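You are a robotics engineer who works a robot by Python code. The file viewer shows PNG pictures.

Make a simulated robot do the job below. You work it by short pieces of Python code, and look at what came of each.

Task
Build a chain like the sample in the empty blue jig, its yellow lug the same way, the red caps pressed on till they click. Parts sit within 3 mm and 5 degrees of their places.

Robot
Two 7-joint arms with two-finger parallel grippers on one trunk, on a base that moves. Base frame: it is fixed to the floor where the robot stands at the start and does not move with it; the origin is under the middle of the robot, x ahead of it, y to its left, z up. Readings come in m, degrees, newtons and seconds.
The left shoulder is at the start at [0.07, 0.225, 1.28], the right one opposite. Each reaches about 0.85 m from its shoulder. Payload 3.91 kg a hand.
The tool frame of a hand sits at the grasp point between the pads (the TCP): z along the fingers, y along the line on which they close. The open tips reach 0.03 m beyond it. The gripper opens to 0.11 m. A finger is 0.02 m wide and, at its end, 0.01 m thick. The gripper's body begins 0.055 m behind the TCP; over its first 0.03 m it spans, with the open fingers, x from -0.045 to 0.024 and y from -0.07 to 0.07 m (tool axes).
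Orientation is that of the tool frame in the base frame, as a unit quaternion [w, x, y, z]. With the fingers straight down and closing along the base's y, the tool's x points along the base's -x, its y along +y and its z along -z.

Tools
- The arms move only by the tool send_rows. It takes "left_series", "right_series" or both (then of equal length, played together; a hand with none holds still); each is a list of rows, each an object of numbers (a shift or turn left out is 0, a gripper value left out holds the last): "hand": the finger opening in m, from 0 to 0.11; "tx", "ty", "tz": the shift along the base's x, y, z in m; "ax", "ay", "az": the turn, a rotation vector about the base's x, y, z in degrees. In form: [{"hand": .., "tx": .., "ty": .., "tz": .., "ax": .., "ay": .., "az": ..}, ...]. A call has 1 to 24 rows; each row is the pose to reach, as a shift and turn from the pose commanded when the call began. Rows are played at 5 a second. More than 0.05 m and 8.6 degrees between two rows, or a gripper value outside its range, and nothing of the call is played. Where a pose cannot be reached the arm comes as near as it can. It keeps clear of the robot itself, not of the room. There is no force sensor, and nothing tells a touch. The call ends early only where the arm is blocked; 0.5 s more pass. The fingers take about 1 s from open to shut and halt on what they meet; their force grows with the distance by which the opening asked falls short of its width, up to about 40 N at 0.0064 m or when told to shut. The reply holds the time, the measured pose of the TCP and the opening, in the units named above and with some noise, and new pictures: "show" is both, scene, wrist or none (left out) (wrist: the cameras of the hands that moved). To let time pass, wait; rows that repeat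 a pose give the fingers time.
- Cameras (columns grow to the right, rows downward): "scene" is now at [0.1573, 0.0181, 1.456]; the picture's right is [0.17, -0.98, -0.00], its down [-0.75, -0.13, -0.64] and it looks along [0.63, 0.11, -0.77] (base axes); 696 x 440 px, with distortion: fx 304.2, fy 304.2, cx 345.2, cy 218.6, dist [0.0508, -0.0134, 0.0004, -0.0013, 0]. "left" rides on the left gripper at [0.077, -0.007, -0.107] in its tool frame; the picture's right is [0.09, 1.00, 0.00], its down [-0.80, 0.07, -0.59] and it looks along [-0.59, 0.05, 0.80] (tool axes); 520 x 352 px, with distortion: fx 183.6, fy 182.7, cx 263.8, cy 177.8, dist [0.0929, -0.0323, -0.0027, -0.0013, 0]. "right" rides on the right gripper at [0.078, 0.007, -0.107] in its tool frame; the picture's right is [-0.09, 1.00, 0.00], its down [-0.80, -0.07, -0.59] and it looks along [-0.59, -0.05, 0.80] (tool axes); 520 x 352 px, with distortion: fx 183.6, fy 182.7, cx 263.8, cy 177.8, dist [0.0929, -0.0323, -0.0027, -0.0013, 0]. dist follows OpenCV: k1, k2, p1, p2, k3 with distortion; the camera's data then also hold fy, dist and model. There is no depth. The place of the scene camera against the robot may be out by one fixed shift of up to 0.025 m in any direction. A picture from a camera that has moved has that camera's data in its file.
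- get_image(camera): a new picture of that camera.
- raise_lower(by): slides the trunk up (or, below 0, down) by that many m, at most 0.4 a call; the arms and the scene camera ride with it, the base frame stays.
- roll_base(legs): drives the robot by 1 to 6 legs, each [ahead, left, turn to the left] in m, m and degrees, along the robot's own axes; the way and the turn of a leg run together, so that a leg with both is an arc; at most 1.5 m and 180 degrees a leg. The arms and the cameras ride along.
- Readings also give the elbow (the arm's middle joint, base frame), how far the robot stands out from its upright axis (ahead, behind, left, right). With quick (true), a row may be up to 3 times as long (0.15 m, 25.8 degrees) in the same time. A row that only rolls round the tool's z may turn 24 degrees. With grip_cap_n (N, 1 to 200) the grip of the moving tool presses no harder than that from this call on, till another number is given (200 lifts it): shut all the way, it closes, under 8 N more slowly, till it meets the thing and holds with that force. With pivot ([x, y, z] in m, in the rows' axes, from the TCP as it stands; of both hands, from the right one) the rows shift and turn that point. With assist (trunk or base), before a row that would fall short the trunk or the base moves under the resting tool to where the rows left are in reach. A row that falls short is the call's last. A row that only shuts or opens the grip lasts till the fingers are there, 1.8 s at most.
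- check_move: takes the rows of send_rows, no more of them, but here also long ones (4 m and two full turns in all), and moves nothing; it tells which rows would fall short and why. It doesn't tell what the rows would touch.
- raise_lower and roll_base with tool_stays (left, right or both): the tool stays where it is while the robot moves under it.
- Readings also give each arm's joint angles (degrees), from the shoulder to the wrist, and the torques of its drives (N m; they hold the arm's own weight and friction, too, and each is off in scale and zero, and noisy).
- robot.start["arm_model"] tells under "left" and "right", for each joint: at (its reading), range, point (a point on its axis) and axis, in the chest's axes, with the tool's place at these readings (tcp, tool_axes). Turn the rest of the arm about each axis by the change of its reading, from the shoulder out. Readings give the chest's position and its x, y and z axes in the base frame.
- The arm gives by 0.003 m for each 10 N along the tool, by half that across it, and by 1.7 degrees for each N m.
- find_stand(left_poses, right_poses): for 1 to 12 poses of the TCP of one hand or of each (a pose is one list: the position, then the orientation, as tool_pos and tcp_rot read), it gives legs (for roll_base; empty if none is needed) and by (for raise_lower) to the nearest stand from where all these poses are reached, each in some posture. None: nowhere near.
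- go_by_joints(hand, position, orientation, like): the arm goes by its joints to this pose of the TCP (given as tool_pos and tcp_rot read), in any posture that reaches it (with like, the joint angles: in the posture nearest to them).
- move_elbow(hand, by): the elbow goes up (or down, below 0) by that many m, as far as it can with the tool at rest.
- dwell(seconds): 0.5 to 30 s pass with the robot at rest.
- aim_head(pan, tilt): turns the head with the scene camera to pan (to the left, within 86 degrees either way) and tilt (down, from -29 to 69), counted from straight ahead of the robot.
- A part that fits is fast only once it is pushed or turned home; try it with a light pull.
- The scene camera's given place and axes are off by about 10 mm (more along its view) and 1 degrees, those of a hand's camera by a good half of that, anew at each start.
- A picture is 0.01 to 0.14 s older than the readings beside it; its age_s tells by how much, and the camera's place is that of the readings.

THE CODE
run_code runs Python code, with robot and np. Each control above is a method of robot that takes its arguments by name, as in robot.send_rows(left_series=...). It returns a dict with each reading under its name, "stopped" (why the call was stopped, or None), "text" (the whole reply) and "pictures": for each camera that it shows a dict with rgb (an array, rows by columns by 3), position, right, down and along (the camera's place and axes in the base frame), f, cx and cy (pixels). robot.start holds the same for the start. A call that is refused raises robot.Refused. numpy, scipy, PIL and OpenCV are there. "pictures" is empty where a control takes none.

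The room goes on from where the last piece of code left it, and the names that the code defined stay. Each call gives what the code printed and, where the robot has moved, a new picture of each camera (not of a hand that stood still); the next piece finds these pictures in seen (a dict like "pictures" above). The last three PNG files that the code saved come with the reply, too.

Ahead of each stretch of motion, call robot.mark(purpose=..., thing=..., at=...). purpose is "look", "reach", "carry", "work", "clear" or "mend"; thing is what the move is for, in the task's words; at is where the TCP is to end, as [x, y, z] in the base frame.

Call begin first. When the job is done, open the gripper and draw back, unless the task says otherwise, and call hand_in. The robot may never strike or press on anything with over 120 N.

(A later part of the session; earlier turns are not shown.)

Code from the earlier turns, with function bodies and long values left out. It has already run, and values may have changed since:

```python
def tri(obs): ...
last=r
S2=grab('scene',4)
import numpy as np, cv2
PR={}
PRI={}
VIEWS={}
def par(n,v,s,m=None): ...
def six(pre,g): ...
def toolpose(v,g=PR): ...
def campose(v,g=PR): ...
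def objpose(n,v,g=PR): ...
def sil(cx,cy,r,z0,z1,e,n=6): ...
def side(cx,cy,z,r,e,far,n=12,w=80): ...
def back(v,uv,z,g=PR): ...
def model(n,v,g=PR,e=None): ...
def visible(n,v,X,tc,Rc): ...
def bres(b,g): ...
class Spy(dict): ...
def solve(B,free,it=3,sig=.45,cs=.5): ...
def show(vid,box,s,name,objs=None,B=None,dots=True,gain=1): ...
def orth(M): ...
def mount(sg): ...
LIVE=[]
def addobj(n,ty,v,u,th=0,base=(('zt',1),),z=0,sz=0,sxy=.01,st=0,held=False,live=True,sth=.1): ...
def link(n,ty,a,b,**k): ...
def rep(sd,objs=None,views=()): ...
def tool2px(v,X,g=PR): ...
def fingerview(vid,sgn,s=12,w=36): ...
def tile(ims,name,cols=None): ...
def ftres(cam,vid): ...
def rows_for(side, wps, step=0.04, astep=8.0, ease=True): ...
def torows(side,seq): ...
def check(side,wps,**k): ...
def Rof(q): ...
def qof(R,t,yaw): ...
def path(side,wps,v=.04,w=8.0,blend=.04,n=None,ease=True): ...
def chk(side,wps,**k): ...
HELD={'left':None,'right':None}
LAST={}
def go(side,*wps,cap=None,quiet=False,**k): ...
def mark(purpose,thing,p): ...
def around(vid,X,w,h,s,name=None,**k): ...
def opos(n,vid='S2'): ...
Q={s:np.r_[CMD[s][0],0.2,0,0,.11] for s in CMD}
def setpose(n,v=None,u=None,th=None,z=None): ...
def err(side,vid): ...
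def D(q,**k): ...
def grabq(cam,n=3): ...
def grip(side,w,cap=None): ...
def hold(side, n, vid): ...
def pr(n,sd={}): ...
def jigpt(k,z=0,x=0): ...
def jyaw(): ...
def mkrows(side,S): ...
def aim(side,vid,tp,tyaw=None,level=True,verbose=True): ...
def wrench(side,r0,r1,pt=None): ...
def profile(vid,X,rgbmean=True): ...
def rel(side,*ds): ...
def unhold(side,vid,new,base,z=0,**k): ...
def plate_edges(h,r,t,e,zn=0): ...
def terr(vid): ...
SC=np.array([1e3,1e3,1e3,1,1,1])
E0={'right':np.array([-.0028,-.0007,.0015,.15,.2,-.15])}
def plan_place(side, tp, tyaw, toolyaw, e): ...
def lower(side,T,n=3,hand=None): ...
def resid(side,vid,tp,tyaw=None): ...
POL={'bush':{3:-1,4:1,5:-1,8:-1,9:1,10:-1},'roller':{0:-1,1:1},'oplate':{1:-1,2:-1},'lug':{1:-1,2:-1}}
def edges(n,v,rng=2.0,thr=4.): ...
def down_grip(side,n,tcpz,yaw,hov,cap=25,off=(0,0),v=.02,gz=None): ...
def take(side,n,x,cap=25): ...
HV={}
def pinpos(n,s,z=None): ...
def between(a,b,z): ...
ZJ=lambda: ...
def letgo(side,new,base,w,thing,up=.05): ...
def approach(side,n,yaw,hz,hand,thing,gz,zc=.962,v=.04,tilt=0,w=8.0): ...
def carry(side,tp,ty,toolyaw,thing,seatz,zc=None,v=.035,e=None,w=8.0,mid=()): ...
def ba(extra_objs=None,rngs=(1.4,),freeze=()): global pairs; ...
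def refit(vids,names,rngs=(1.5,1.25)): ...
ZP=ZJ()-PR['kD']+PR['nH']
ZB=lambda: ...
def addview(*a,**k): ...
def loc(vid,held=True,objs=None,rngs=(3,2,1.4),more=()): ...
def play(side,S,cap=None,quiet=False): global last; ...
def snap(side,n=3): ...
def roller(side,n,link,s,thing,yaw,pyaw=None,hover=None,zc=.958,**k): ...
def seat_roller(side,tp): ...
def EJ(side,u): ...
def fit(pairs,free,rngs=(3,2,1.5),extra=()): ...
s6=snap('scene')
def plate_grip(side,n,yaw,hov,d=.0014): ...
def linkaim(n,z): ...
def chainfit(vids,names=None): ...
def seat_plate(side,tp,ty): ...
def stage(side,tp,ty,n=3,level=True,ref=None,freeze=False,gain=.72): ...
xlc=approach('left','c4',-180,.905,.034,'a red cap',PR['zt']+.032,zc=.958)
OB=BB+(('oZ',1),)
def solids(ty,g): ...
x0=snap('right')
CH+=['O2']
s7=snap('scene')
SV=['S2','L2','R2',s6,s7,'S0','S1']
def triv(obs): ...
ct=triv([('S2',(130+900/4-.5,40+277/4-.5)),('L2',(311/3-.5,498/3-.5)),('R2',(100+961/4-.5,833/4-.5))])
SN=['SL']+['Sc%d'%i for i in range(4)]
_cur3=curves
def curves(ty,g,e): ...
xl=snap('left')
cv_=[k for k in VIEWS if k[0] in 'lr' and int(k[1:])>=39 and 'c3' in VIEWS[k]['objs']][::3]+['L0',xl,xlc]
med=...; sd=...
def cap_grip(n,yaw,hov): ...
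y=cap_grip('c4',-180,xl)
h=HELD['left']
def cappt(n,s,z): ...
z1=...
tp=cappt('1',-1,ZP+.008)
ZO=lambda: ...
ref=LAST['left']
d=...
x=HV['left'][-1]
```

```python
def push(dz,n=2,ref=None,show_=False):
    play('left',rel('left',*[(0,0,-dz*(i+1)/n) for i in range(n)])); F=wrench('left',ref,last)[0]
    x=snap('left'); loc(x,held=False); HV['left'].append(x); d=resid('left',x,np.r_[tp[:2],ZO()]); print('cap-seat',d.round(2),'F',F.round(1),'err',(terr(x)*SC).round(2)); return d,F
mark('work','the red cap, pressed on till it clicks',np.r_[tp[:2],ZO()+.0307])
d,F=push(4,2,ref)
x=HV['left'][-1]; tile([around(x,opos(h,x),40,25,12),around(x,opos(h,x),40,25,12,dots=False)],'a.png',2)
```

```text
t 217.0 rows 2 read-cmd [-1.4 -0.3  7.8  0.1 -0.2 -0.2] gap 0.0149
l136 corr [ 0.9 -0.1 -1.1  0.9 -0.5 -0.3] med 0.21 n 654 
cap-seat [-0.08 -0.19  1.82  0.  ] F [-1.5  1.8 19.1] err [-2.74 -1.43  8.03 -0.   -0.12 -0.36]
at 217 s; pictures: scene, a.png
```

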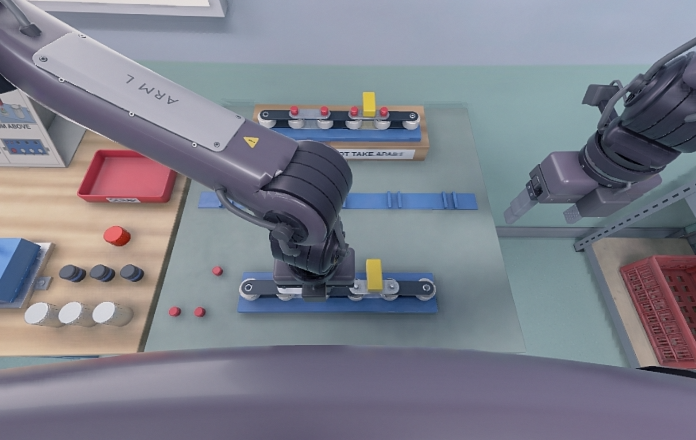

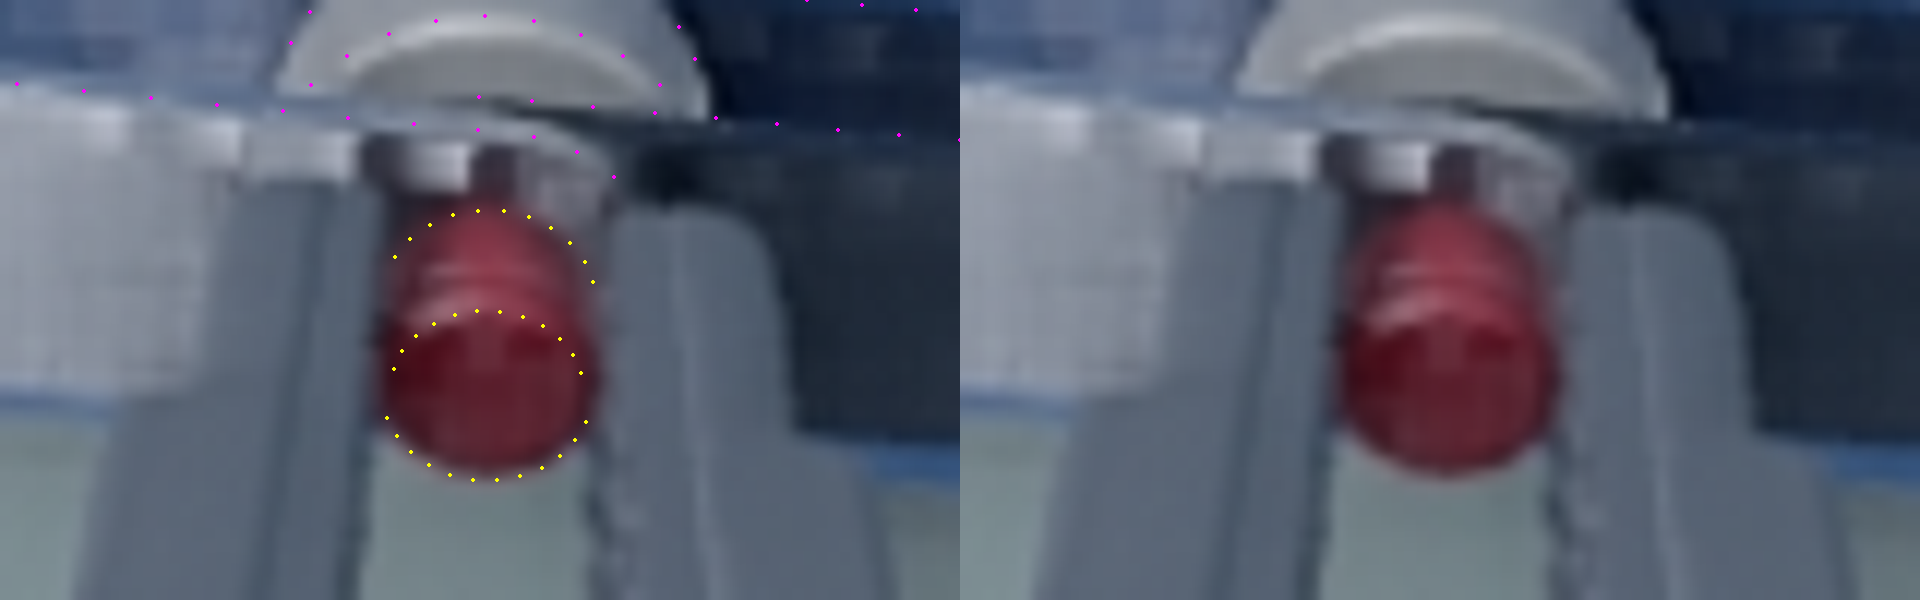

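```python
import inspect
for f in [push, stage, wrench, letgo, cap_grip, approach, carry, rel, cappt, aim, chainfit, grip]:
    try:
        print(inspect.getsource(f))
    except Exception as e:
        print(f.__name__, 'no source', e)
print(Q['left'], tp, h)
```

```text
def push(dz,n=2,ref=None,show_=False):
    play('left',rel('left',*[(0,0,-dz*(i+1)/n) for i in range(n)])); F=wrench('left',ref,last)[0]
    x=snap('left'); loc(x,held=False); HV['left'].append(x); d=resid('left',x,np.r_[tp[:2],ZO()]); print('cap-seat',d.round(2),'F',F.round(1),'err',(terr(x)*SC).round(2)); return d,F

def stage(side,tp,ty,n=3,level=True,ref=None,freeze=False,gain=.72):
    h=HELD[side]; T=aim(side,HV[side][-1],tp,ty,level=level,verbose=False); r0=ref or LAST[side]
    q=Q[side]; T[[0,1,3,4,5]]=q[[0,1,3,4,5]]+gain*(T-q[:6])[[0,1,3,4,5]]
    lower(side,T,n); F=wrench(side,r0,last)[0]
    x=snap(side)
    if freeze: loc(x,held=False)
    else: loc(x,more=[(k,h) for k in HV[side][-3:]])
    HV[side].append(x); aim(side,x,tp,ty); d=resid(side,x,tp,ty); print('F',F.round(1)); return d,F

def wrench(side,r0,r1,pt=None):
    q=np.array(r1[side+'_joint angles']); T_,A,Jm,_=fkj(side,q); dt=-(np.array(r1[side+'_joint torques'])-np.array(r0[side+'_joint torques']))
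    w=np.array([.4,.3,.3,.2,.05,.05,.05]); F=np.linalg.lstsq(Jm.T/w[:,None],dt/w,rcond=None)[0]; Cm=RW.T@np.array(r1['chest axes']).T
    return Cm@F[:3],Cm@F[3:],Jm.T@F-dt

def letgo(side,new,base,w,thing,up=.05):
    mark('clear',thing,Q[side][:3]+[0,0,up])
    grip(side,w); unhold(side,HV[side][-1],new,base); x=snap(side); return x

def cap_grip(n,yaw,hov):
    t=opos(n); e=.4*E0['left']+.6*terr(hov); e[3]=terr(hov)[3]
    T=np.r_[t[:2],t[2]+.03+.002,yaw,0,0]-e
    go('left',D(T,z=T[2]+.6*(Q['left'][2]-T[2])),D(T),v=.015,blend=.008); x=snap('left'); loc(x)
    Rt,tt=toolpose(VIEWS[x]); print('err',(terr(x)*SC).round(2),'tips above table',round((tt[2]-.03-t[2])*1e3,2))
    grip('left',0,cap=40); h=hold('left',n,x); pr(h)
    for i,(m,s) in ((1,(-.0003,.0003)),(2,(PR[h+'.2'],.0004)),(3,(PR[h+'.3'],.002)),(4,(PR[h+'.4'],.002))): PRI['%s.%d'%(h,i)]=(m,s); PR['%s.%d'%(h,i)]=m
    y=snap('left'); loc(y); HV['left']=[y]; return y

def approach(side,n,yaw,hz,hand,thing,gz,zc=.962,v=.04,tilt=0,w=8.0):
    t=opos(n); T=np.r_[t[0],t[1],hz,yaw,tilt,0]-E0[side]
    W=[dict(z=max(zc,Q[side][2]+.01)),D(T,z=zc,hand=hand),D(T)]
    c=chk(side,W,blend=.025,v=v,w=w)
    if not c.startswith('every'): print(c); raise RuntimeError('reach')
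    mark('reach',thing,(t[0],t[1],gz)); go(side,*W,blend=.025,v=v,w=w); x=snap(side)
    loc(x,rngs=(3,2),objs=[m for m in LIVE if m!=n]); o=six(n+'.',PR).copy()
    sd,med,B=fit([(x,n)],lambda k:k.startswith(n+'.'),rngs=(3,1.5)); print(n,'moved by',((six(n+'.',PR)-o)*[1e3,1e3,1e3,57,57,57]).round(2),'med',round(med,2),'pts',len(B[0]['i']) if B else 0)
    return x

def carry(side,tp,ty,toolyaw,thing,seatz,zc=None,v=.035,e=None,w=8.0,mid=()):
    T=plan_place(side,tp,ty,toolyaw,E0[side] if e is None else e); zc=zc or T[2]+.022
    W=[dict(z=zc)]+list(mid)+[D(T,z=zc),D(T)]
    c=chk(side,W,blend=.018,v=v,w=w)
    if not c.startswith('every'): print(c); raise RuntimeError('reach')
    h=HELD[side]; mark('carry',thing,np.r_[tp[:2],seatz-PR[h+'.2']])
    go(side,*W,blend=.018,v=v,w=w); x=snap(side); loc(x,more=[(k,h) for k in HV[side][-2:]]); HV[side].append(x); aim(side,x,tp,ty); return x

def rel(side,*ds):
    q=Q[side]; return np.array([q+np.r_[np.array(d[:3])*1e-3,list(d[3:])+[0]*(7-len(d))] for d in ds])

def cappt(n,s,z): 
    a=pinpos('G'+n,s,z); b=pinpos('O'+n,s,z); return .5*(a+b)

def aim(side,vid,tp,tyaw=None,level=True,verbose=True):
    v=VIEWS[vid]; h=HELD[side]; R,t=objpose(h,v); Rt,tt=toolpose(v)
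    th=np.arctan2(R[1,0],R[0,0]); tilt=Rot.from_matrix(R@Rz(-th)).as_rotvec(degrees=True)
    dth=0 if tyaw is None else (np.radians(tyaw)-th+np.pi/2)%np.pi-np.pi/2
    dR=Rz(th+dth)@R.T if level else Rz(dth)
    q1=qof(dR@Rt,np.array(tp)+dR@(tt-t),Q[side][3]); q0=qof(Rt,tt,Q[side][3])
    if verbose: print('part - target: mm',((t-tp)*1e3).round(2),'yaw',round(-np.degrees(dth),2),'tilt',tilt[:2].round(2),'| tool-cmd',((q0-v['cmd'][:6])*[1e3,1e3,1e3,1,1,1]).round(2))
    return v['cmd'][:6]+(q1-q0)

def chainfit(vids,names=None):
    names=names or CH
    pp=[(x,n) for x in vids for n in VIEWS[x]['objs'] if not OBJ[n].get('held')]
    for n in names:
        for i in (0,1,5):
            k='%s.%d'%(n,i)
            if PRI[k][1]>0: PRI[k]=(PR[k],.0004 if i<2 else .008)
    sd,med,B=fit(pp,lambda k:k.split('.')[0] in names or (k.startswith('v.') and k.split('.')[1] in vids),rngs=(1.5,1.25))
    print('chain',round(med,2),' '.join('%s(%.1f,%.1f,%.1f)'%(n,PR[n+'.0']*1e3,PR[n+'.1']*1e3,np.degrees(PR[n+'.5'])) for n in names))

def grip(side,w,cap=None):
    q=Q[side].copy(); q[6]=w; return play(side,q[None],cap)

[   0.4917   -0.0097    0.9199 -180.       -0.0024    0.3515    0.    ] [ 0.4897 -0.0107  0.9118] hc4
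at 217 s; pictures: none, as the robot has not moved
```

```python
d,F=push(4,2,ref); print(last['left_opening'] if 'left_opening' in last else [k for k in last if k!='pictures'])
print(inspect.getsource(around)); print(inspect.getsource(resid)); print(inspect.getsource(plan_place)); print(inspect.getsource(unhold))
x=HV['left'][-1]
around(x,np.r_[tp[:2],ZO()+.004],60,45,12,'a.png')
```

```text
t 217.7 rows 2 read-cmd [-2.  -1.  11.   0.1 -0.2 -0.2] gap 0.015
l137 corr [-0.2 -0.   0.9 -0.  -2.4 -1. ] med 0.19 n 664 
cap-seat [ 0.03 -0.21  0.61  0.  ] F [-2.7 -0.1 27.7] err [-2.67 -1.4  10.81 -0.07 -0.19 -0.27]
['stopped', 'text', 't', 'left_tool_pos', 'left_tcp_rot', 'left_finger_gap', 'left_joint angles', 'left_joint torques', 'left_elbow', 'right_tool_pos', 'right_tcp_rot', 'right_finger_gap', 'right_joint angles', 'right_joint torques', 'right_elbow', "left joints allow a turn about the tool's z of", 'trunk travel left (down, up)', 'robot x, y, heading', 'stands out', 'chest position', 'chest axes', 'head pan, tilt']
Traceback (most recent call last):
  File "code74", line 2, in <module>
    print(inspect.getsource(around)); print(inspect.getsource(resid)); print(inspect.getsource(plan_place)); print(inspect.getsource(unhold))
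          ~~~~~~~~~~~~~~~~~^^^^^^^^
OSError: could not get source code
at 218 s; pictures: scene
```

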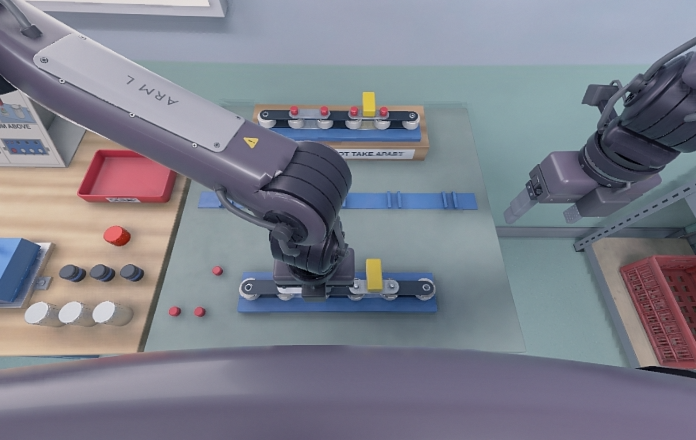

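```python
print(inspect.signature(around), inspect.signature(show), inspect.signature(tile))
x=HV['left'][-1]; print(HV['left'])
around(x,np.r_[tp[:2],ZO()+.004],80,60,10,'a.png')
around(HV['left'][-2],np.r_[tp[:2],ZO()+.004],80,60,10,'b.png')
```

```text
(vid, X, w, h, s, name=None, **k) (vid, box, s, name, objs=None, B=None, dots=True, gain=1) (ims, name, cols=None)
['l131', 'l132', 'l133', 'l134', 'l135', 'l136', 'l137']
at 218 s; pictures: a.png, b.png
```

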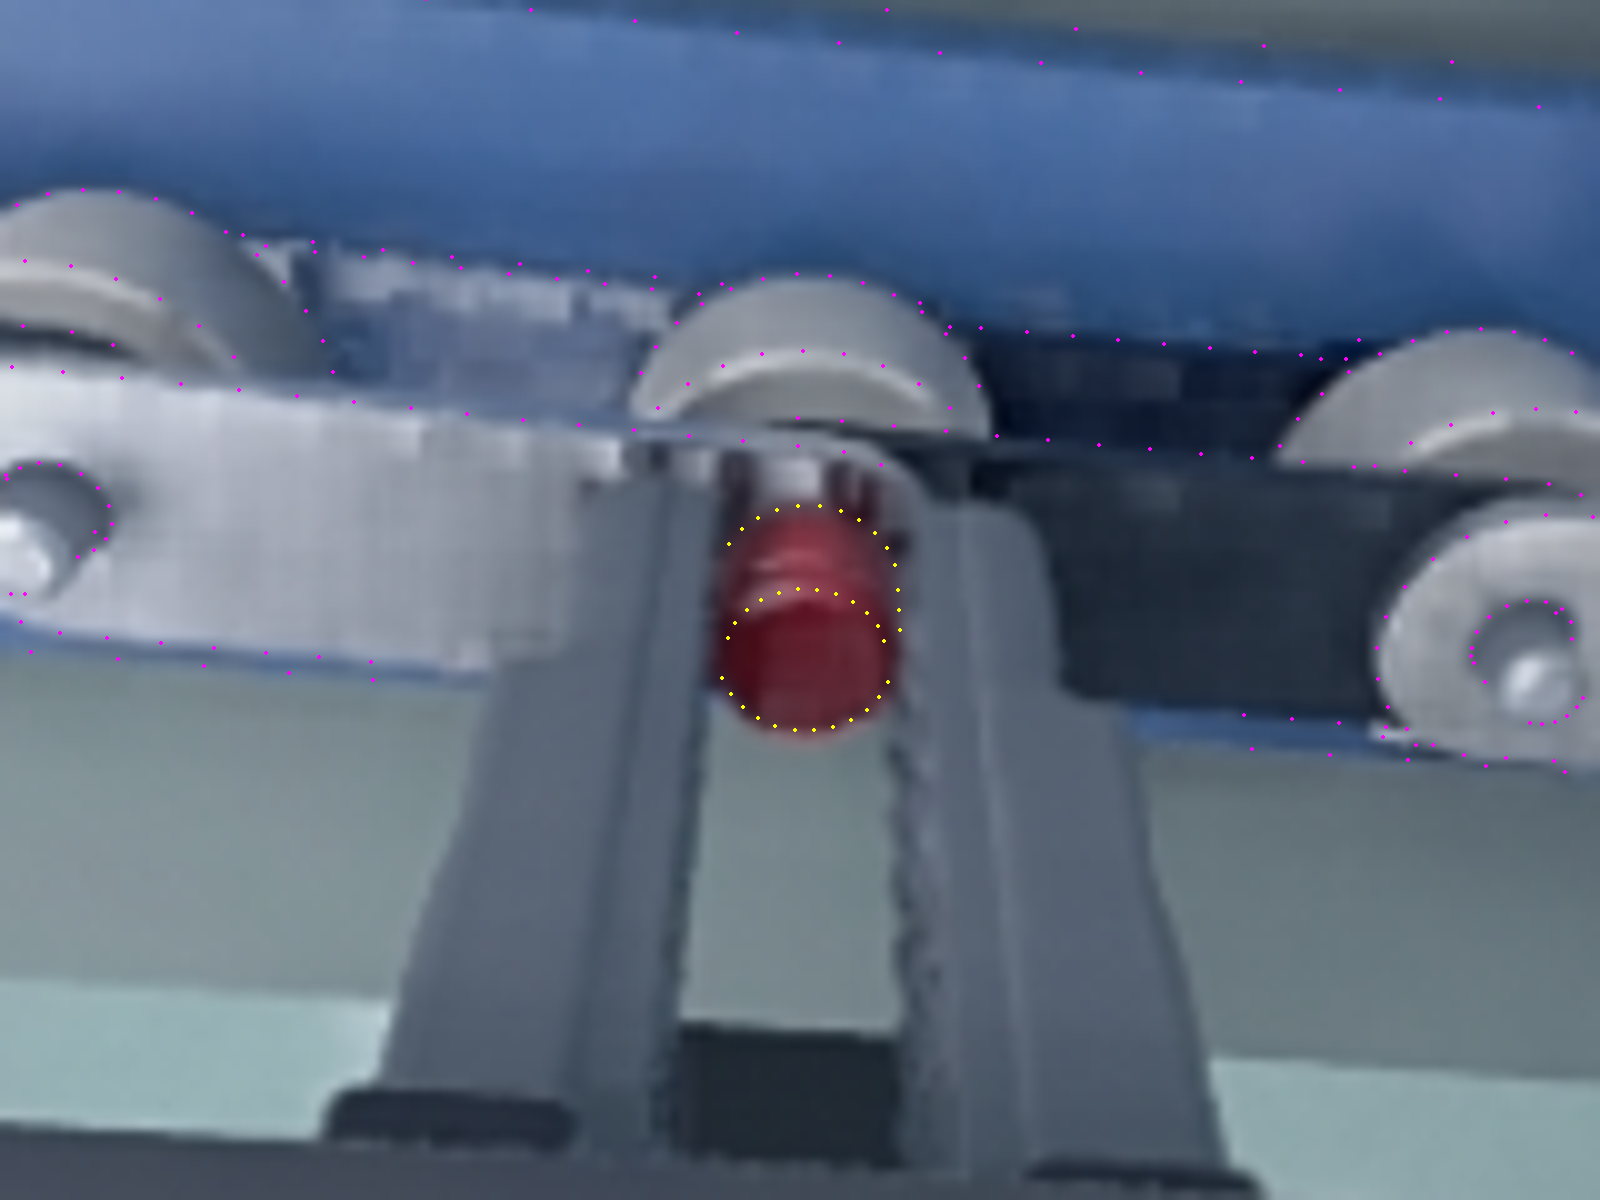

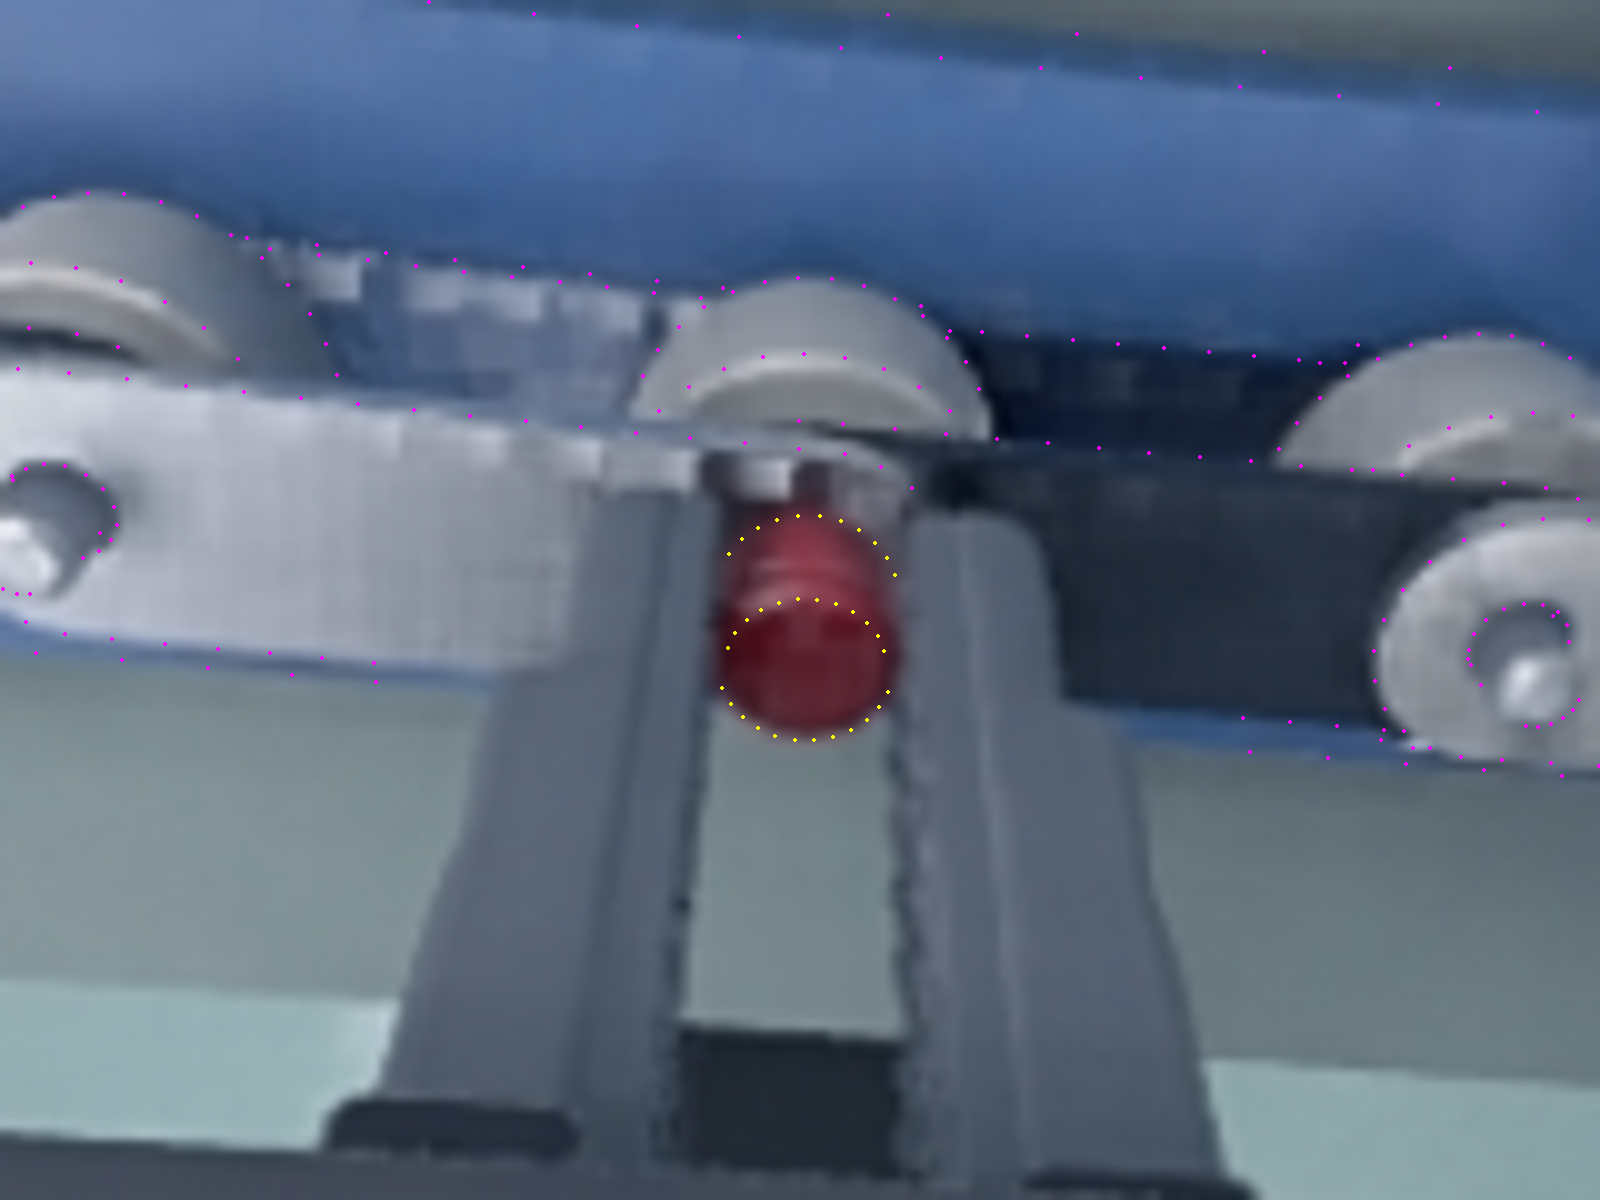

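```python
def capz(vids,h,keep=False):
    old=six(h+'.',PR).copy(); op={k:PRI[k] for k in PRI if k.startswith(h+'.')}
    for x in vids:
        for i in range(6): PR['%s.%d'%(h,i)]=old[i]
        PRI[h+'.2']=(old[2],.005)
        sd,med,B=fit([(x,h)],lambda k:k==h+'.2',rngs=(2,1.5,1.25))
        R,t=objpose(h,VIEWS[x]); Rt,tt=toolpose(VIEWS[x])
        print(x,'in-hand z %.2f'%(PR[h+'.2']*1e3),'cap-seat',((t-np.r_[tp[:2],ZO()])*1e3).round(2),'tips above plate %.2f'%((tt[2]-.03-ZO())*1e3),'cmd z %.1f'%(VIEWS[x]['cmd'][2]*1e3),'med %.2f'%med,'n',len(B[0]['i']))
    if not keep:
        for i in range(6): PR['%s.%d'%(h,i)]=old[i]
        PRI.update(op)
capz(HV['left'],h)
for x in HV['left']:
    print(x,[k for k in VIEWS[x] if k not in('rgb',)]) if x==HV['left'][0] else None
```

```text
l131 in-hand z -30.55 cap-seat [140.8  240.22 -44.31] tips above plate -43.76 cmd z 879.6 med 0.42 n 35
l132 in-hand z -30.55 cap-seat [-1.34  0.7  16.05] tips above plate 16.59 cmd z 940.4 med 0.24 n 34
l133 in-hand z -30.83 cap-seat [ 0.44 -0.38  9.95] tips above plate 10.78 cmd z 934.8 med 0.31 n 33
l134 in-hand z -30.71 cap-seat [0.18 0.37 5.07] tips above plate 5.78 cmd z 929.0 med 0.29 n 34
l135 in-hand z -30.80 cap-seat [ 0.2  -0.45  2.68] tips above plate 3.48 cmd z 923.9 med 0.19 n 33
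l136 in-hand z -30.82 cap-seat [-0.08 -0.19  1.65] tips above plate 2.46 cmd z 919.9 med 0.29 n 34
l137 in-hand z -29.61 cap-seat [ 0.03 -0.21  1.64] tips above plate 1.25 cmd z 915.9 med 0.47 n 37
l131 ['id', 'cam', 'Rt', 'tt', 'gap', 'pre', 'objs', 'f', 'fy', 'cx', 'cy', 'dist', 'img', 'q', 'cmd']
at 218 s; pictures: none, as the robot has not moved
```

```python
capz([HV['left'][-1]],h,keep=True)
mark('work','red cap',Q['left'][:3]+[0,0,.0115])
play('left',rel('left',(0,0,4),(0,0,8),(0,0,11.5))); print(wrench('left',ref,last)[0].round(1))
x=snap('left'); loc(x,held=False,objs=['jig','R1','R2','P1','O2']); HV['left'].append(x); capz([x],h)
for y in HV['left']: print(y, (VIEWS[y]['tt']*1e3).round(2))
around(x,np.r_[tp[:2],ZO()+.004],110,60,9,'a.png')
```

```text
l137 in-hand z -29.61 cap-seat [ 0.03 -0.21  1.64] tips above plate 1.25 cmd z 915.9 med 0.47 n 37
t 218.8 rows 3 read-cmd [-1.2 -1.   1.3  0.1  0.1 -0.3] gap 0.0149
[-0.6 -4.7 -8.5]
l138 corr [ 0.5 -0.  -1.1 -0.1 -0.9  0.3] med 0.25 n 288 
l138 in-hand z -29.59 cap-seat [0.44 0.63 2.87] tips above plate 2.46 cmd z 927.4 med 0.41 n 34
l131 [629.77 229.1  882.14]
l132 [489.02  -9.9  943.2 ]
l133 [488.84 -10.36 936.85]
l134 [488.67  -9.91 931.64]
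l135 [490.42 -10.81 929.23]
l136 [487.99 -11.   929.09]
l137 [489.17 -11.01 925.83]
l138 [489.1  -10.17 929.06]
at 219 s; pictures: scene, a.png
```

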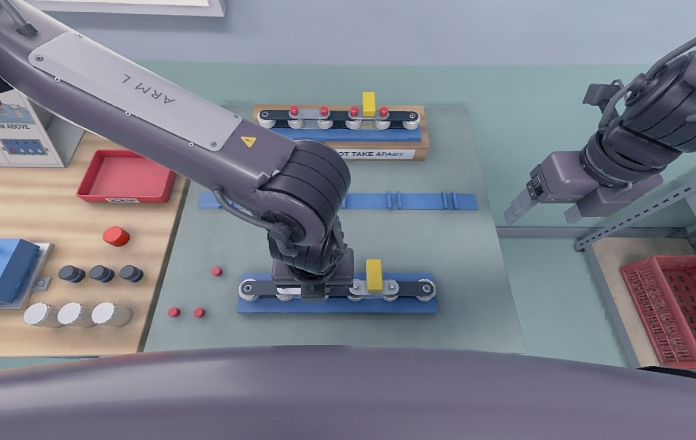

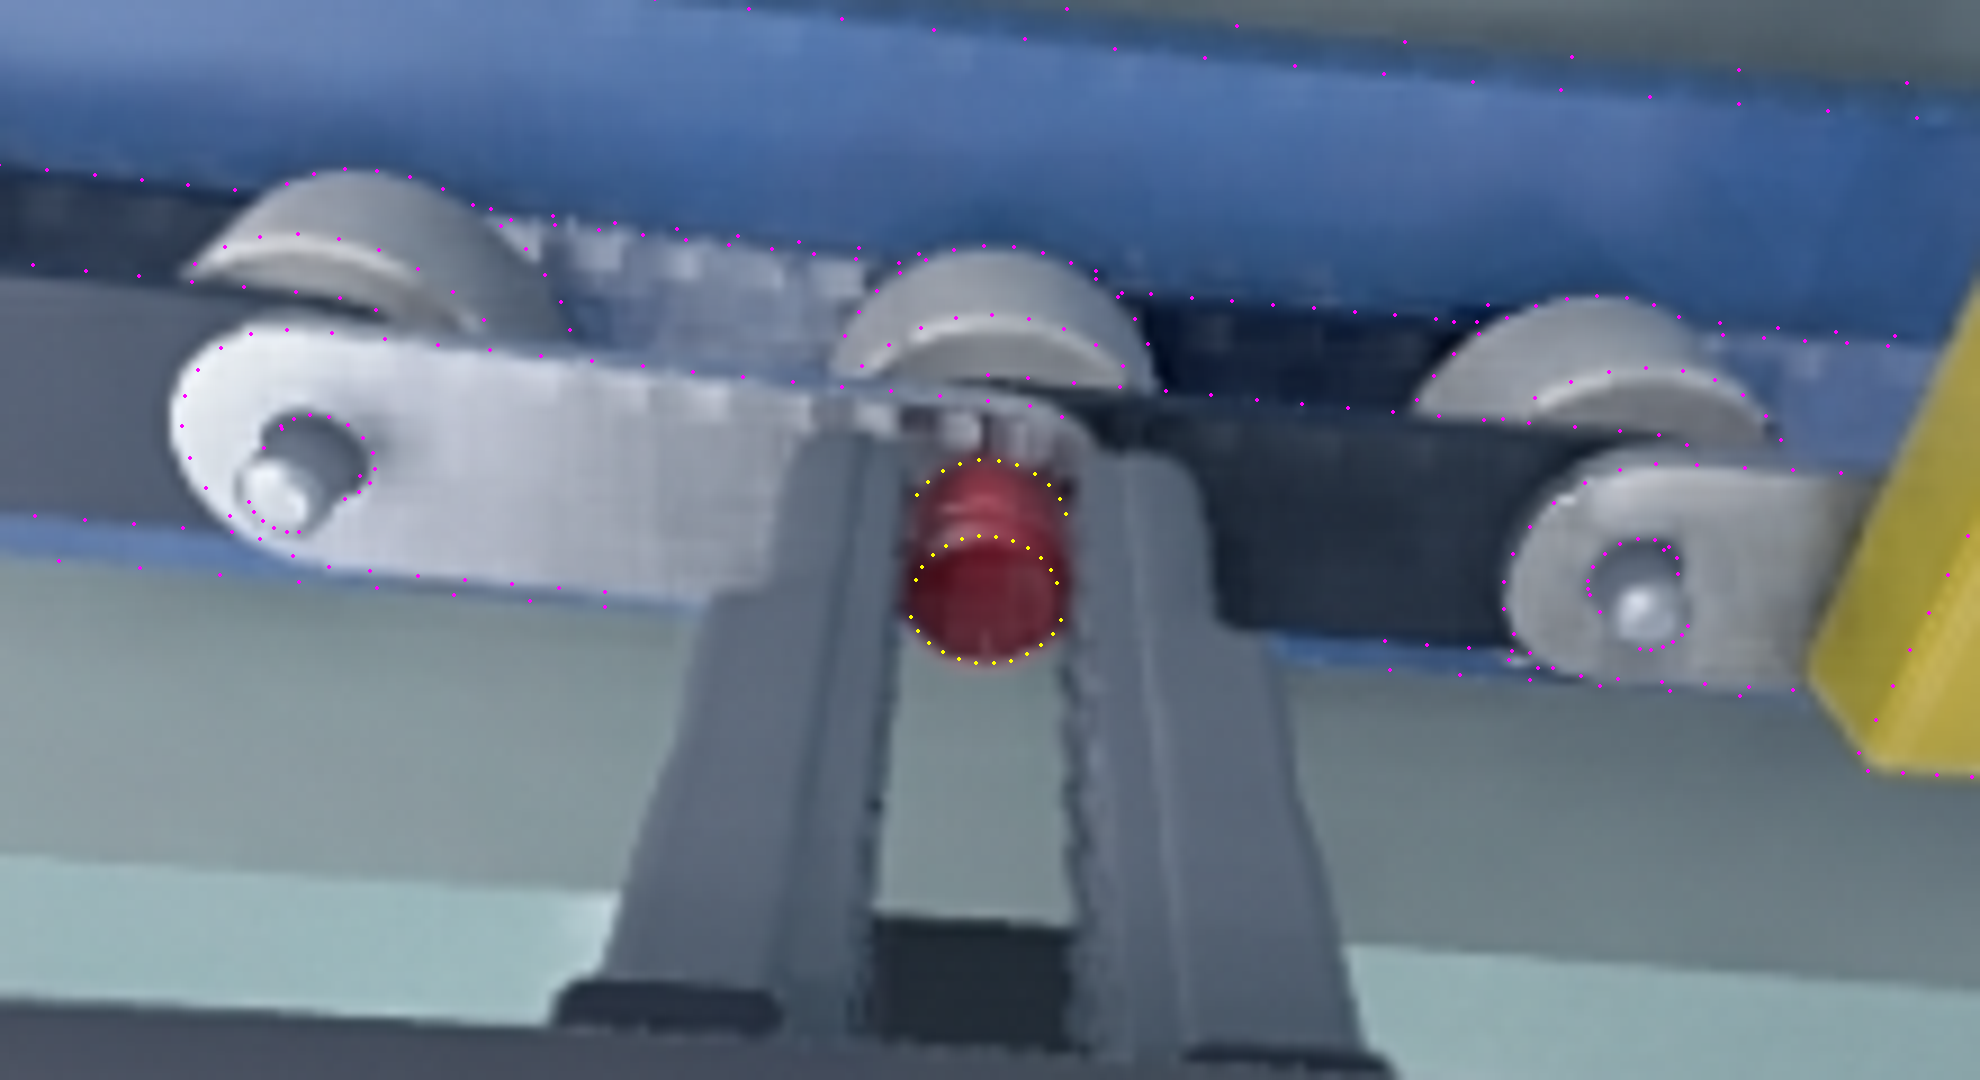

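```python
def liftof(x,names):
    out=[]
    for n in names:
        k=n+'.2'; o=PR[k]; op=PRI[k]; PRI[k]=(o,.003)
        sd,med,B=fit([(x,n)],lambda kk:kk==k,rngs=(2,1.5,1.25)); out.append('%s %+.2f(%d)'%(n,(PR[k]-o)*1e3,len(B[0]['i']) if B else 0)); PR[k]=o; PRI[k]=op
    print(x,' '.join(out))
for y in HV['left'][2:]: liftof(y,['O1','G1','P2','P3','R3','R4','R5','O2'])
print({n:(opos(n)*1e3).round(1) for n in ['R1','R2','R3','R4','R5','R6']})
```

```text
l133 O1 +0.12(48) G1 -0.06(20) P2 +0.25(20) P3 +0.02(52) R3 +0.07(22) R4 -0.02(22) R5 +0.00(0) O2 -0.03(91)
l134 O1 -0.05(45) G1 +0.30(20) P2 -0.00(20) P3 -0.01(52) R3 +0.09(23) R4 -0.02(22) R5 +0.00(0) O2 +0.01(92)
l135 O1 +0.04(44) G1 +0.20(20) P2 +0.09(21) P3 +0.03(51) R3 +0.15(22) R4 -0.04(22) R5 +0.00(0) O2 -0.02(92)
l136 O1 +0.04(45) G1 -0.21(20) P2 +0.13(21) P3 -0.02(52) R3 +0.04(22) R4 +0.13(20) R5 +0.00(0) O2 +0.01(92)
l137 O1 -0.01(44) G1 +0.07(19) P2 +0.09(21) P3 -0.02(52) R3 +0.12(23) R4 -0.03(22) R5 +0.00(0) O2 -0.01(93)
l138 O1 +0.52(42) G1 -0.22(20) P2 +0.18(21) P3 -0.01(51) R3 +0.20(23) R4 -0.35(22) R5 +0.00(0) O2 +0.06(92)
{'R1': array([489.8, 114.9, 868.4]), 'R2': array([489.8,  52.7, 868.4]), 'R3': array([488.9, -10.7, 868.4]), 'R4': array([489.2, -74.2, 868.4]), 'R5': array([ 489.7, -135.4,  868.4]), 'R6': array([ 490.3, -198.7,  868.4])}
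at 219 s; pictures: none, as the robot has not moved
```

```python
play('left',rel('left',(0,0,1.3),(0,0,2.5))); print(wrench('left',ref,last)[0].round(1))
x=snap('left'); loc(x,held=False,objs=['jig','R5','R6','O2']); HV['left'].append(x); capz([x],h)
liftof(x,['O1','G1','P2','P3','R2','R3','R4','O2'])
around(x,np.r_[tp[:2],ZO()+.004],110,60,9,'a.png')
```

```text
t 219.4 rows 2 read-cmd [-1.1  0.6 -0.4  0.1  0.1 -0.3] gap 0.0149
[-2.2  0.8 -7.7]
l139 corr [ 0.3  1.  -1.6 -4.   1.6  0.3] med 0.42 n 200 
l139 in-hand z -29.44 cap-seat [0.53 2.68 5.23] tips above plate 4.67 cmd z 929.9 med 0.43 n 33
l139 O1 +2.26(40) G1 +1.22(16) P2 +2.55(24) P3 -0.67(50) R2 +2.61(19) R3 +1.39(15) R4 +0.82(21) O2 +0.37(81)
at 219 s; pictures: scene, a.png
```

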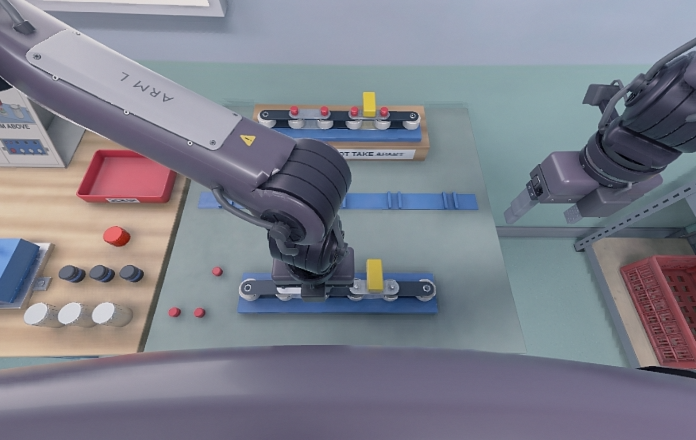

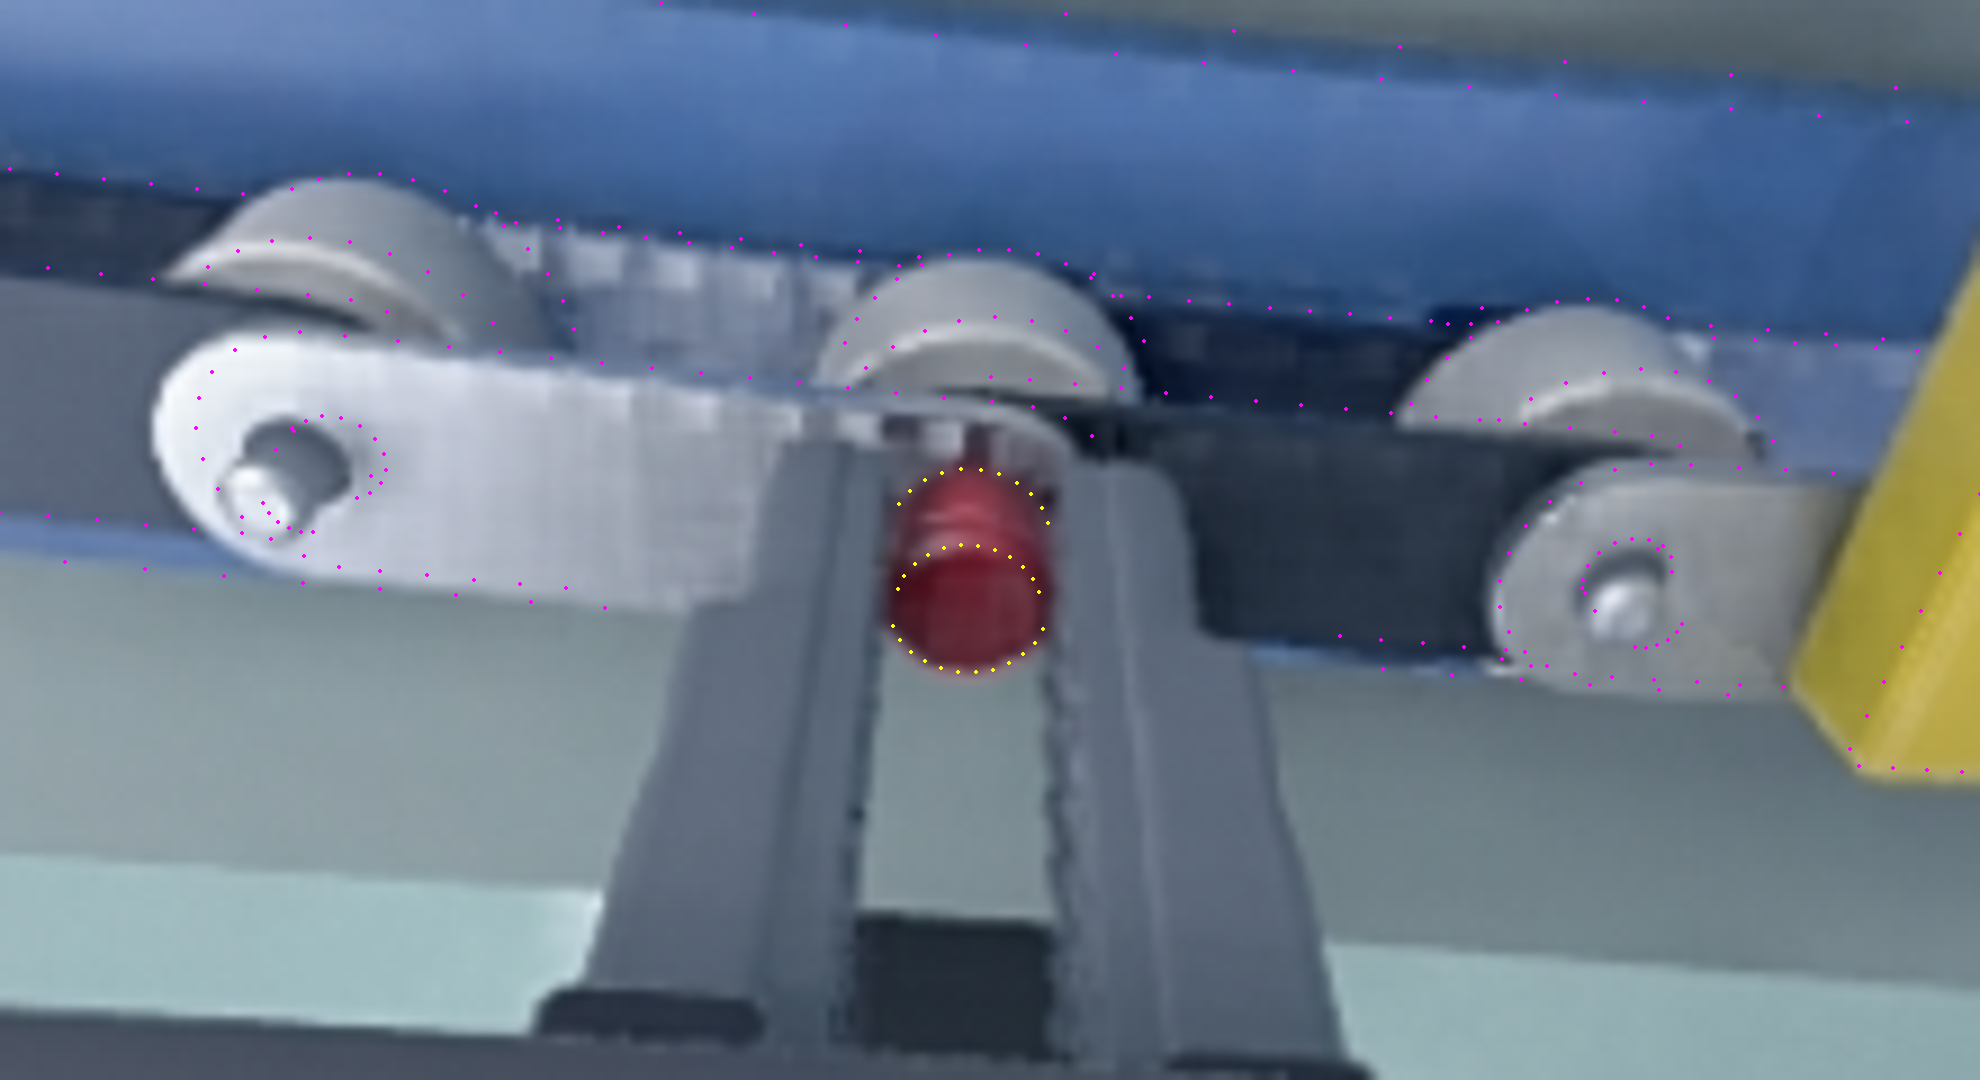

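```python
for i in range(6): PR['v.%s.%d'%(x,i)]=0
loc(x,held=False,objs=['jig','R6','R1']); capz([x],h)
def poseof(x,n,free=(0,1,2),sig=.003):
    ks=['%s.%d'%(n,i) for i in free]; o={k:PR[k] for k in ks}; op={k:PRI[k] for k in ks}
    for k in ks: PRI[k]=(o[k],sig if int(k[-1])<3 else .05)
    sd,med,B=fit([(x,n)],lambda kk:kk in ks,rngs=(3,2,1.25)); d=np.array([(PR[k]-o[k])*(1e3 if int(k[-1])<3 else 57.3) for k in ks])
    print(n,d.round(2),'med %.2f'%med); PR.update(o); PRI.update(op); return d
for n in ['O1','R2','R3','R4','O2','R5','R1']: poseof(x,n,(1,2))
show(x,(0,0,520,352),3,'a.png')
```

```text
l139 corr [ 0.2 -1.5 -1.3  1.4 -0.3 -1.5] med 0.24 n 137 
l139 in-hand z -29.44 cap-seat [0.43 0.3  5.53] tips above plate 4.97 cmd z 929.9 med 0.43 n 33
O1 [0.56 2.48] med 0.23
R2 [0.05 2.73] med 0.26
R3 [-0.17  2.91] med 0.23
R4 [-0.51  2.42] med 0.14
O2 [-1.05  1.73] med 0.54
R5 [0. 0.] med 0.00
R1 [ 0.65 -0.48] med 0.13
at 219 s; pictures: a.png
```

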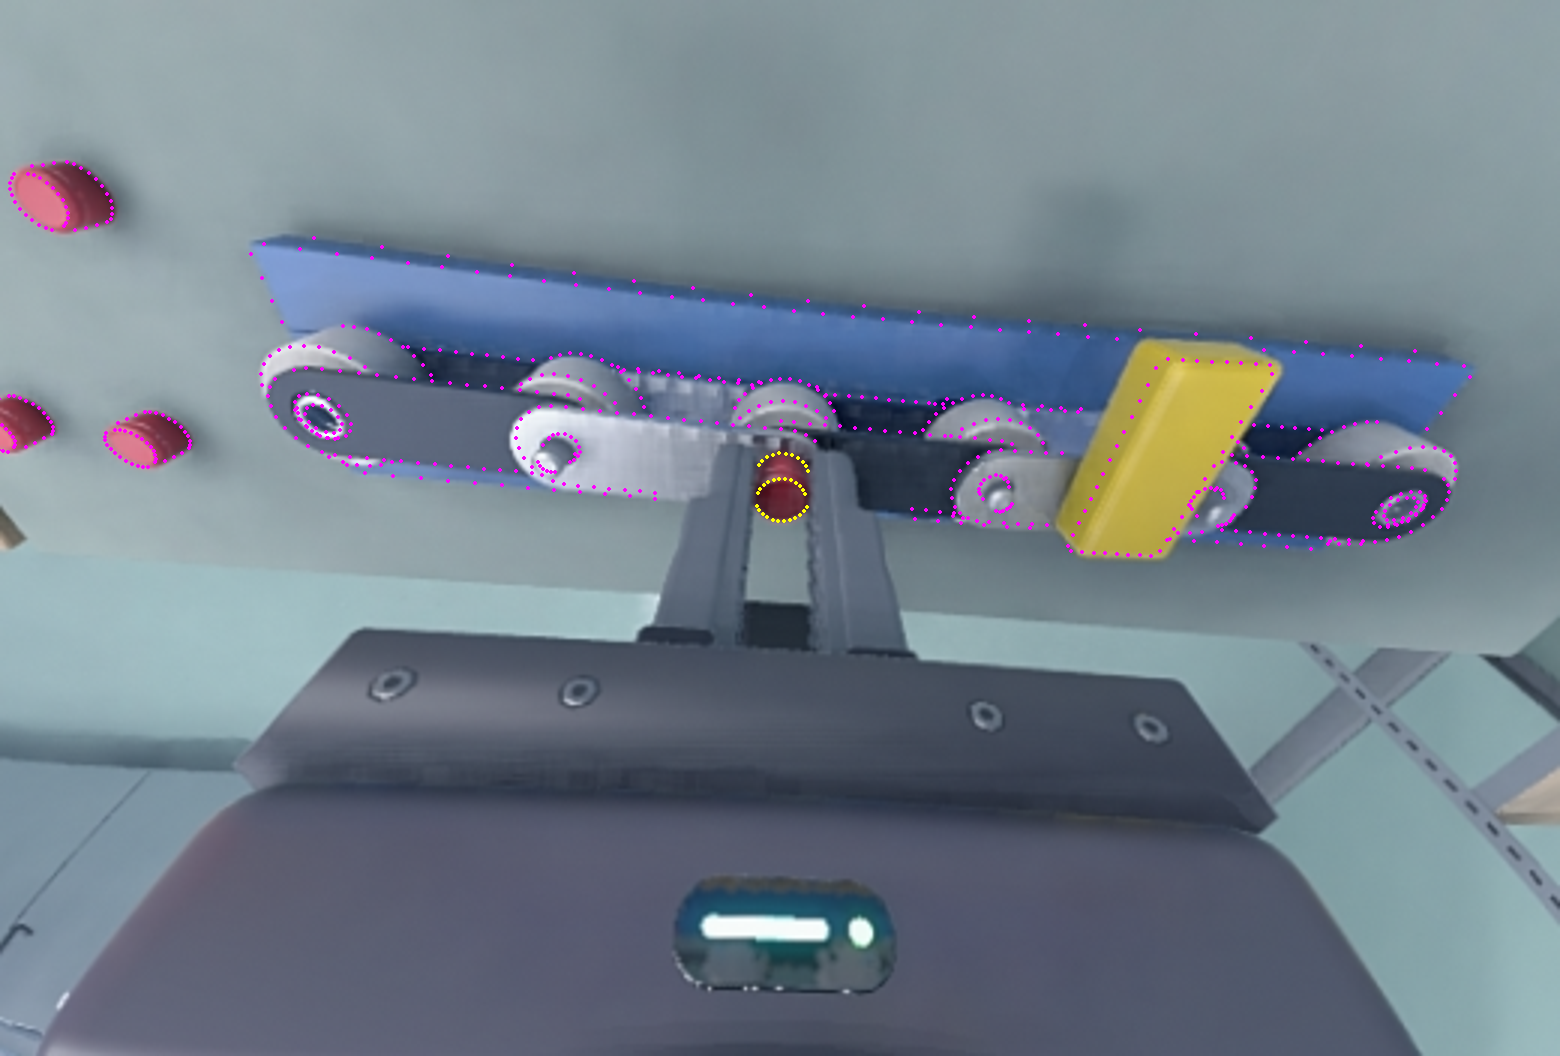

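```python
mark('work','red cap',Q['left'][:3]+[0,0,-.007])
play('left',rel('left',(0,0,-3.5),(0,0,-7))); print(wrench('left',ref,last)[0].round(1))
x=snap('left'); loc(x,held=False,objs=['jig','R6','R1']); HV['left'].append(x); capz([x],h)
for n in ['O1','R2','R3','R4','O2','P2']: poseof(x,n,(1,2))
around(x,np.r_[tp[:2],ZO()+.004],110,60,9,'a.png')
```

```text
t 220.0 rows 2 read-cmd [-2.  -0.9  4.2  0.   0.  -0.2] gap 0.0149
[-0.8  0.5  4.9]
l140 corr [ 0.9 -0.3  0.   0.6 -0.7 -0.6] med 0.2 n 135 
l140 in-hand z -29.70 cap-seat [ 0.34 -0.25  1.75] tips above plate 1.45 cmd z 922.9 med 0.36 n 34
O1 [ 0.64 -0.25] med 0.28
R2 [-0.07 -0.29] med 0.12
R3 [-0.01 -0.74] med 0.16
R4 [-0.23 -0.59] med 0.14
O2 [0.54 0.02] med 0.29
P2 [ 1.71 -0.32] med 0.15
at 220 s; pictures: scene, left, a.png
```

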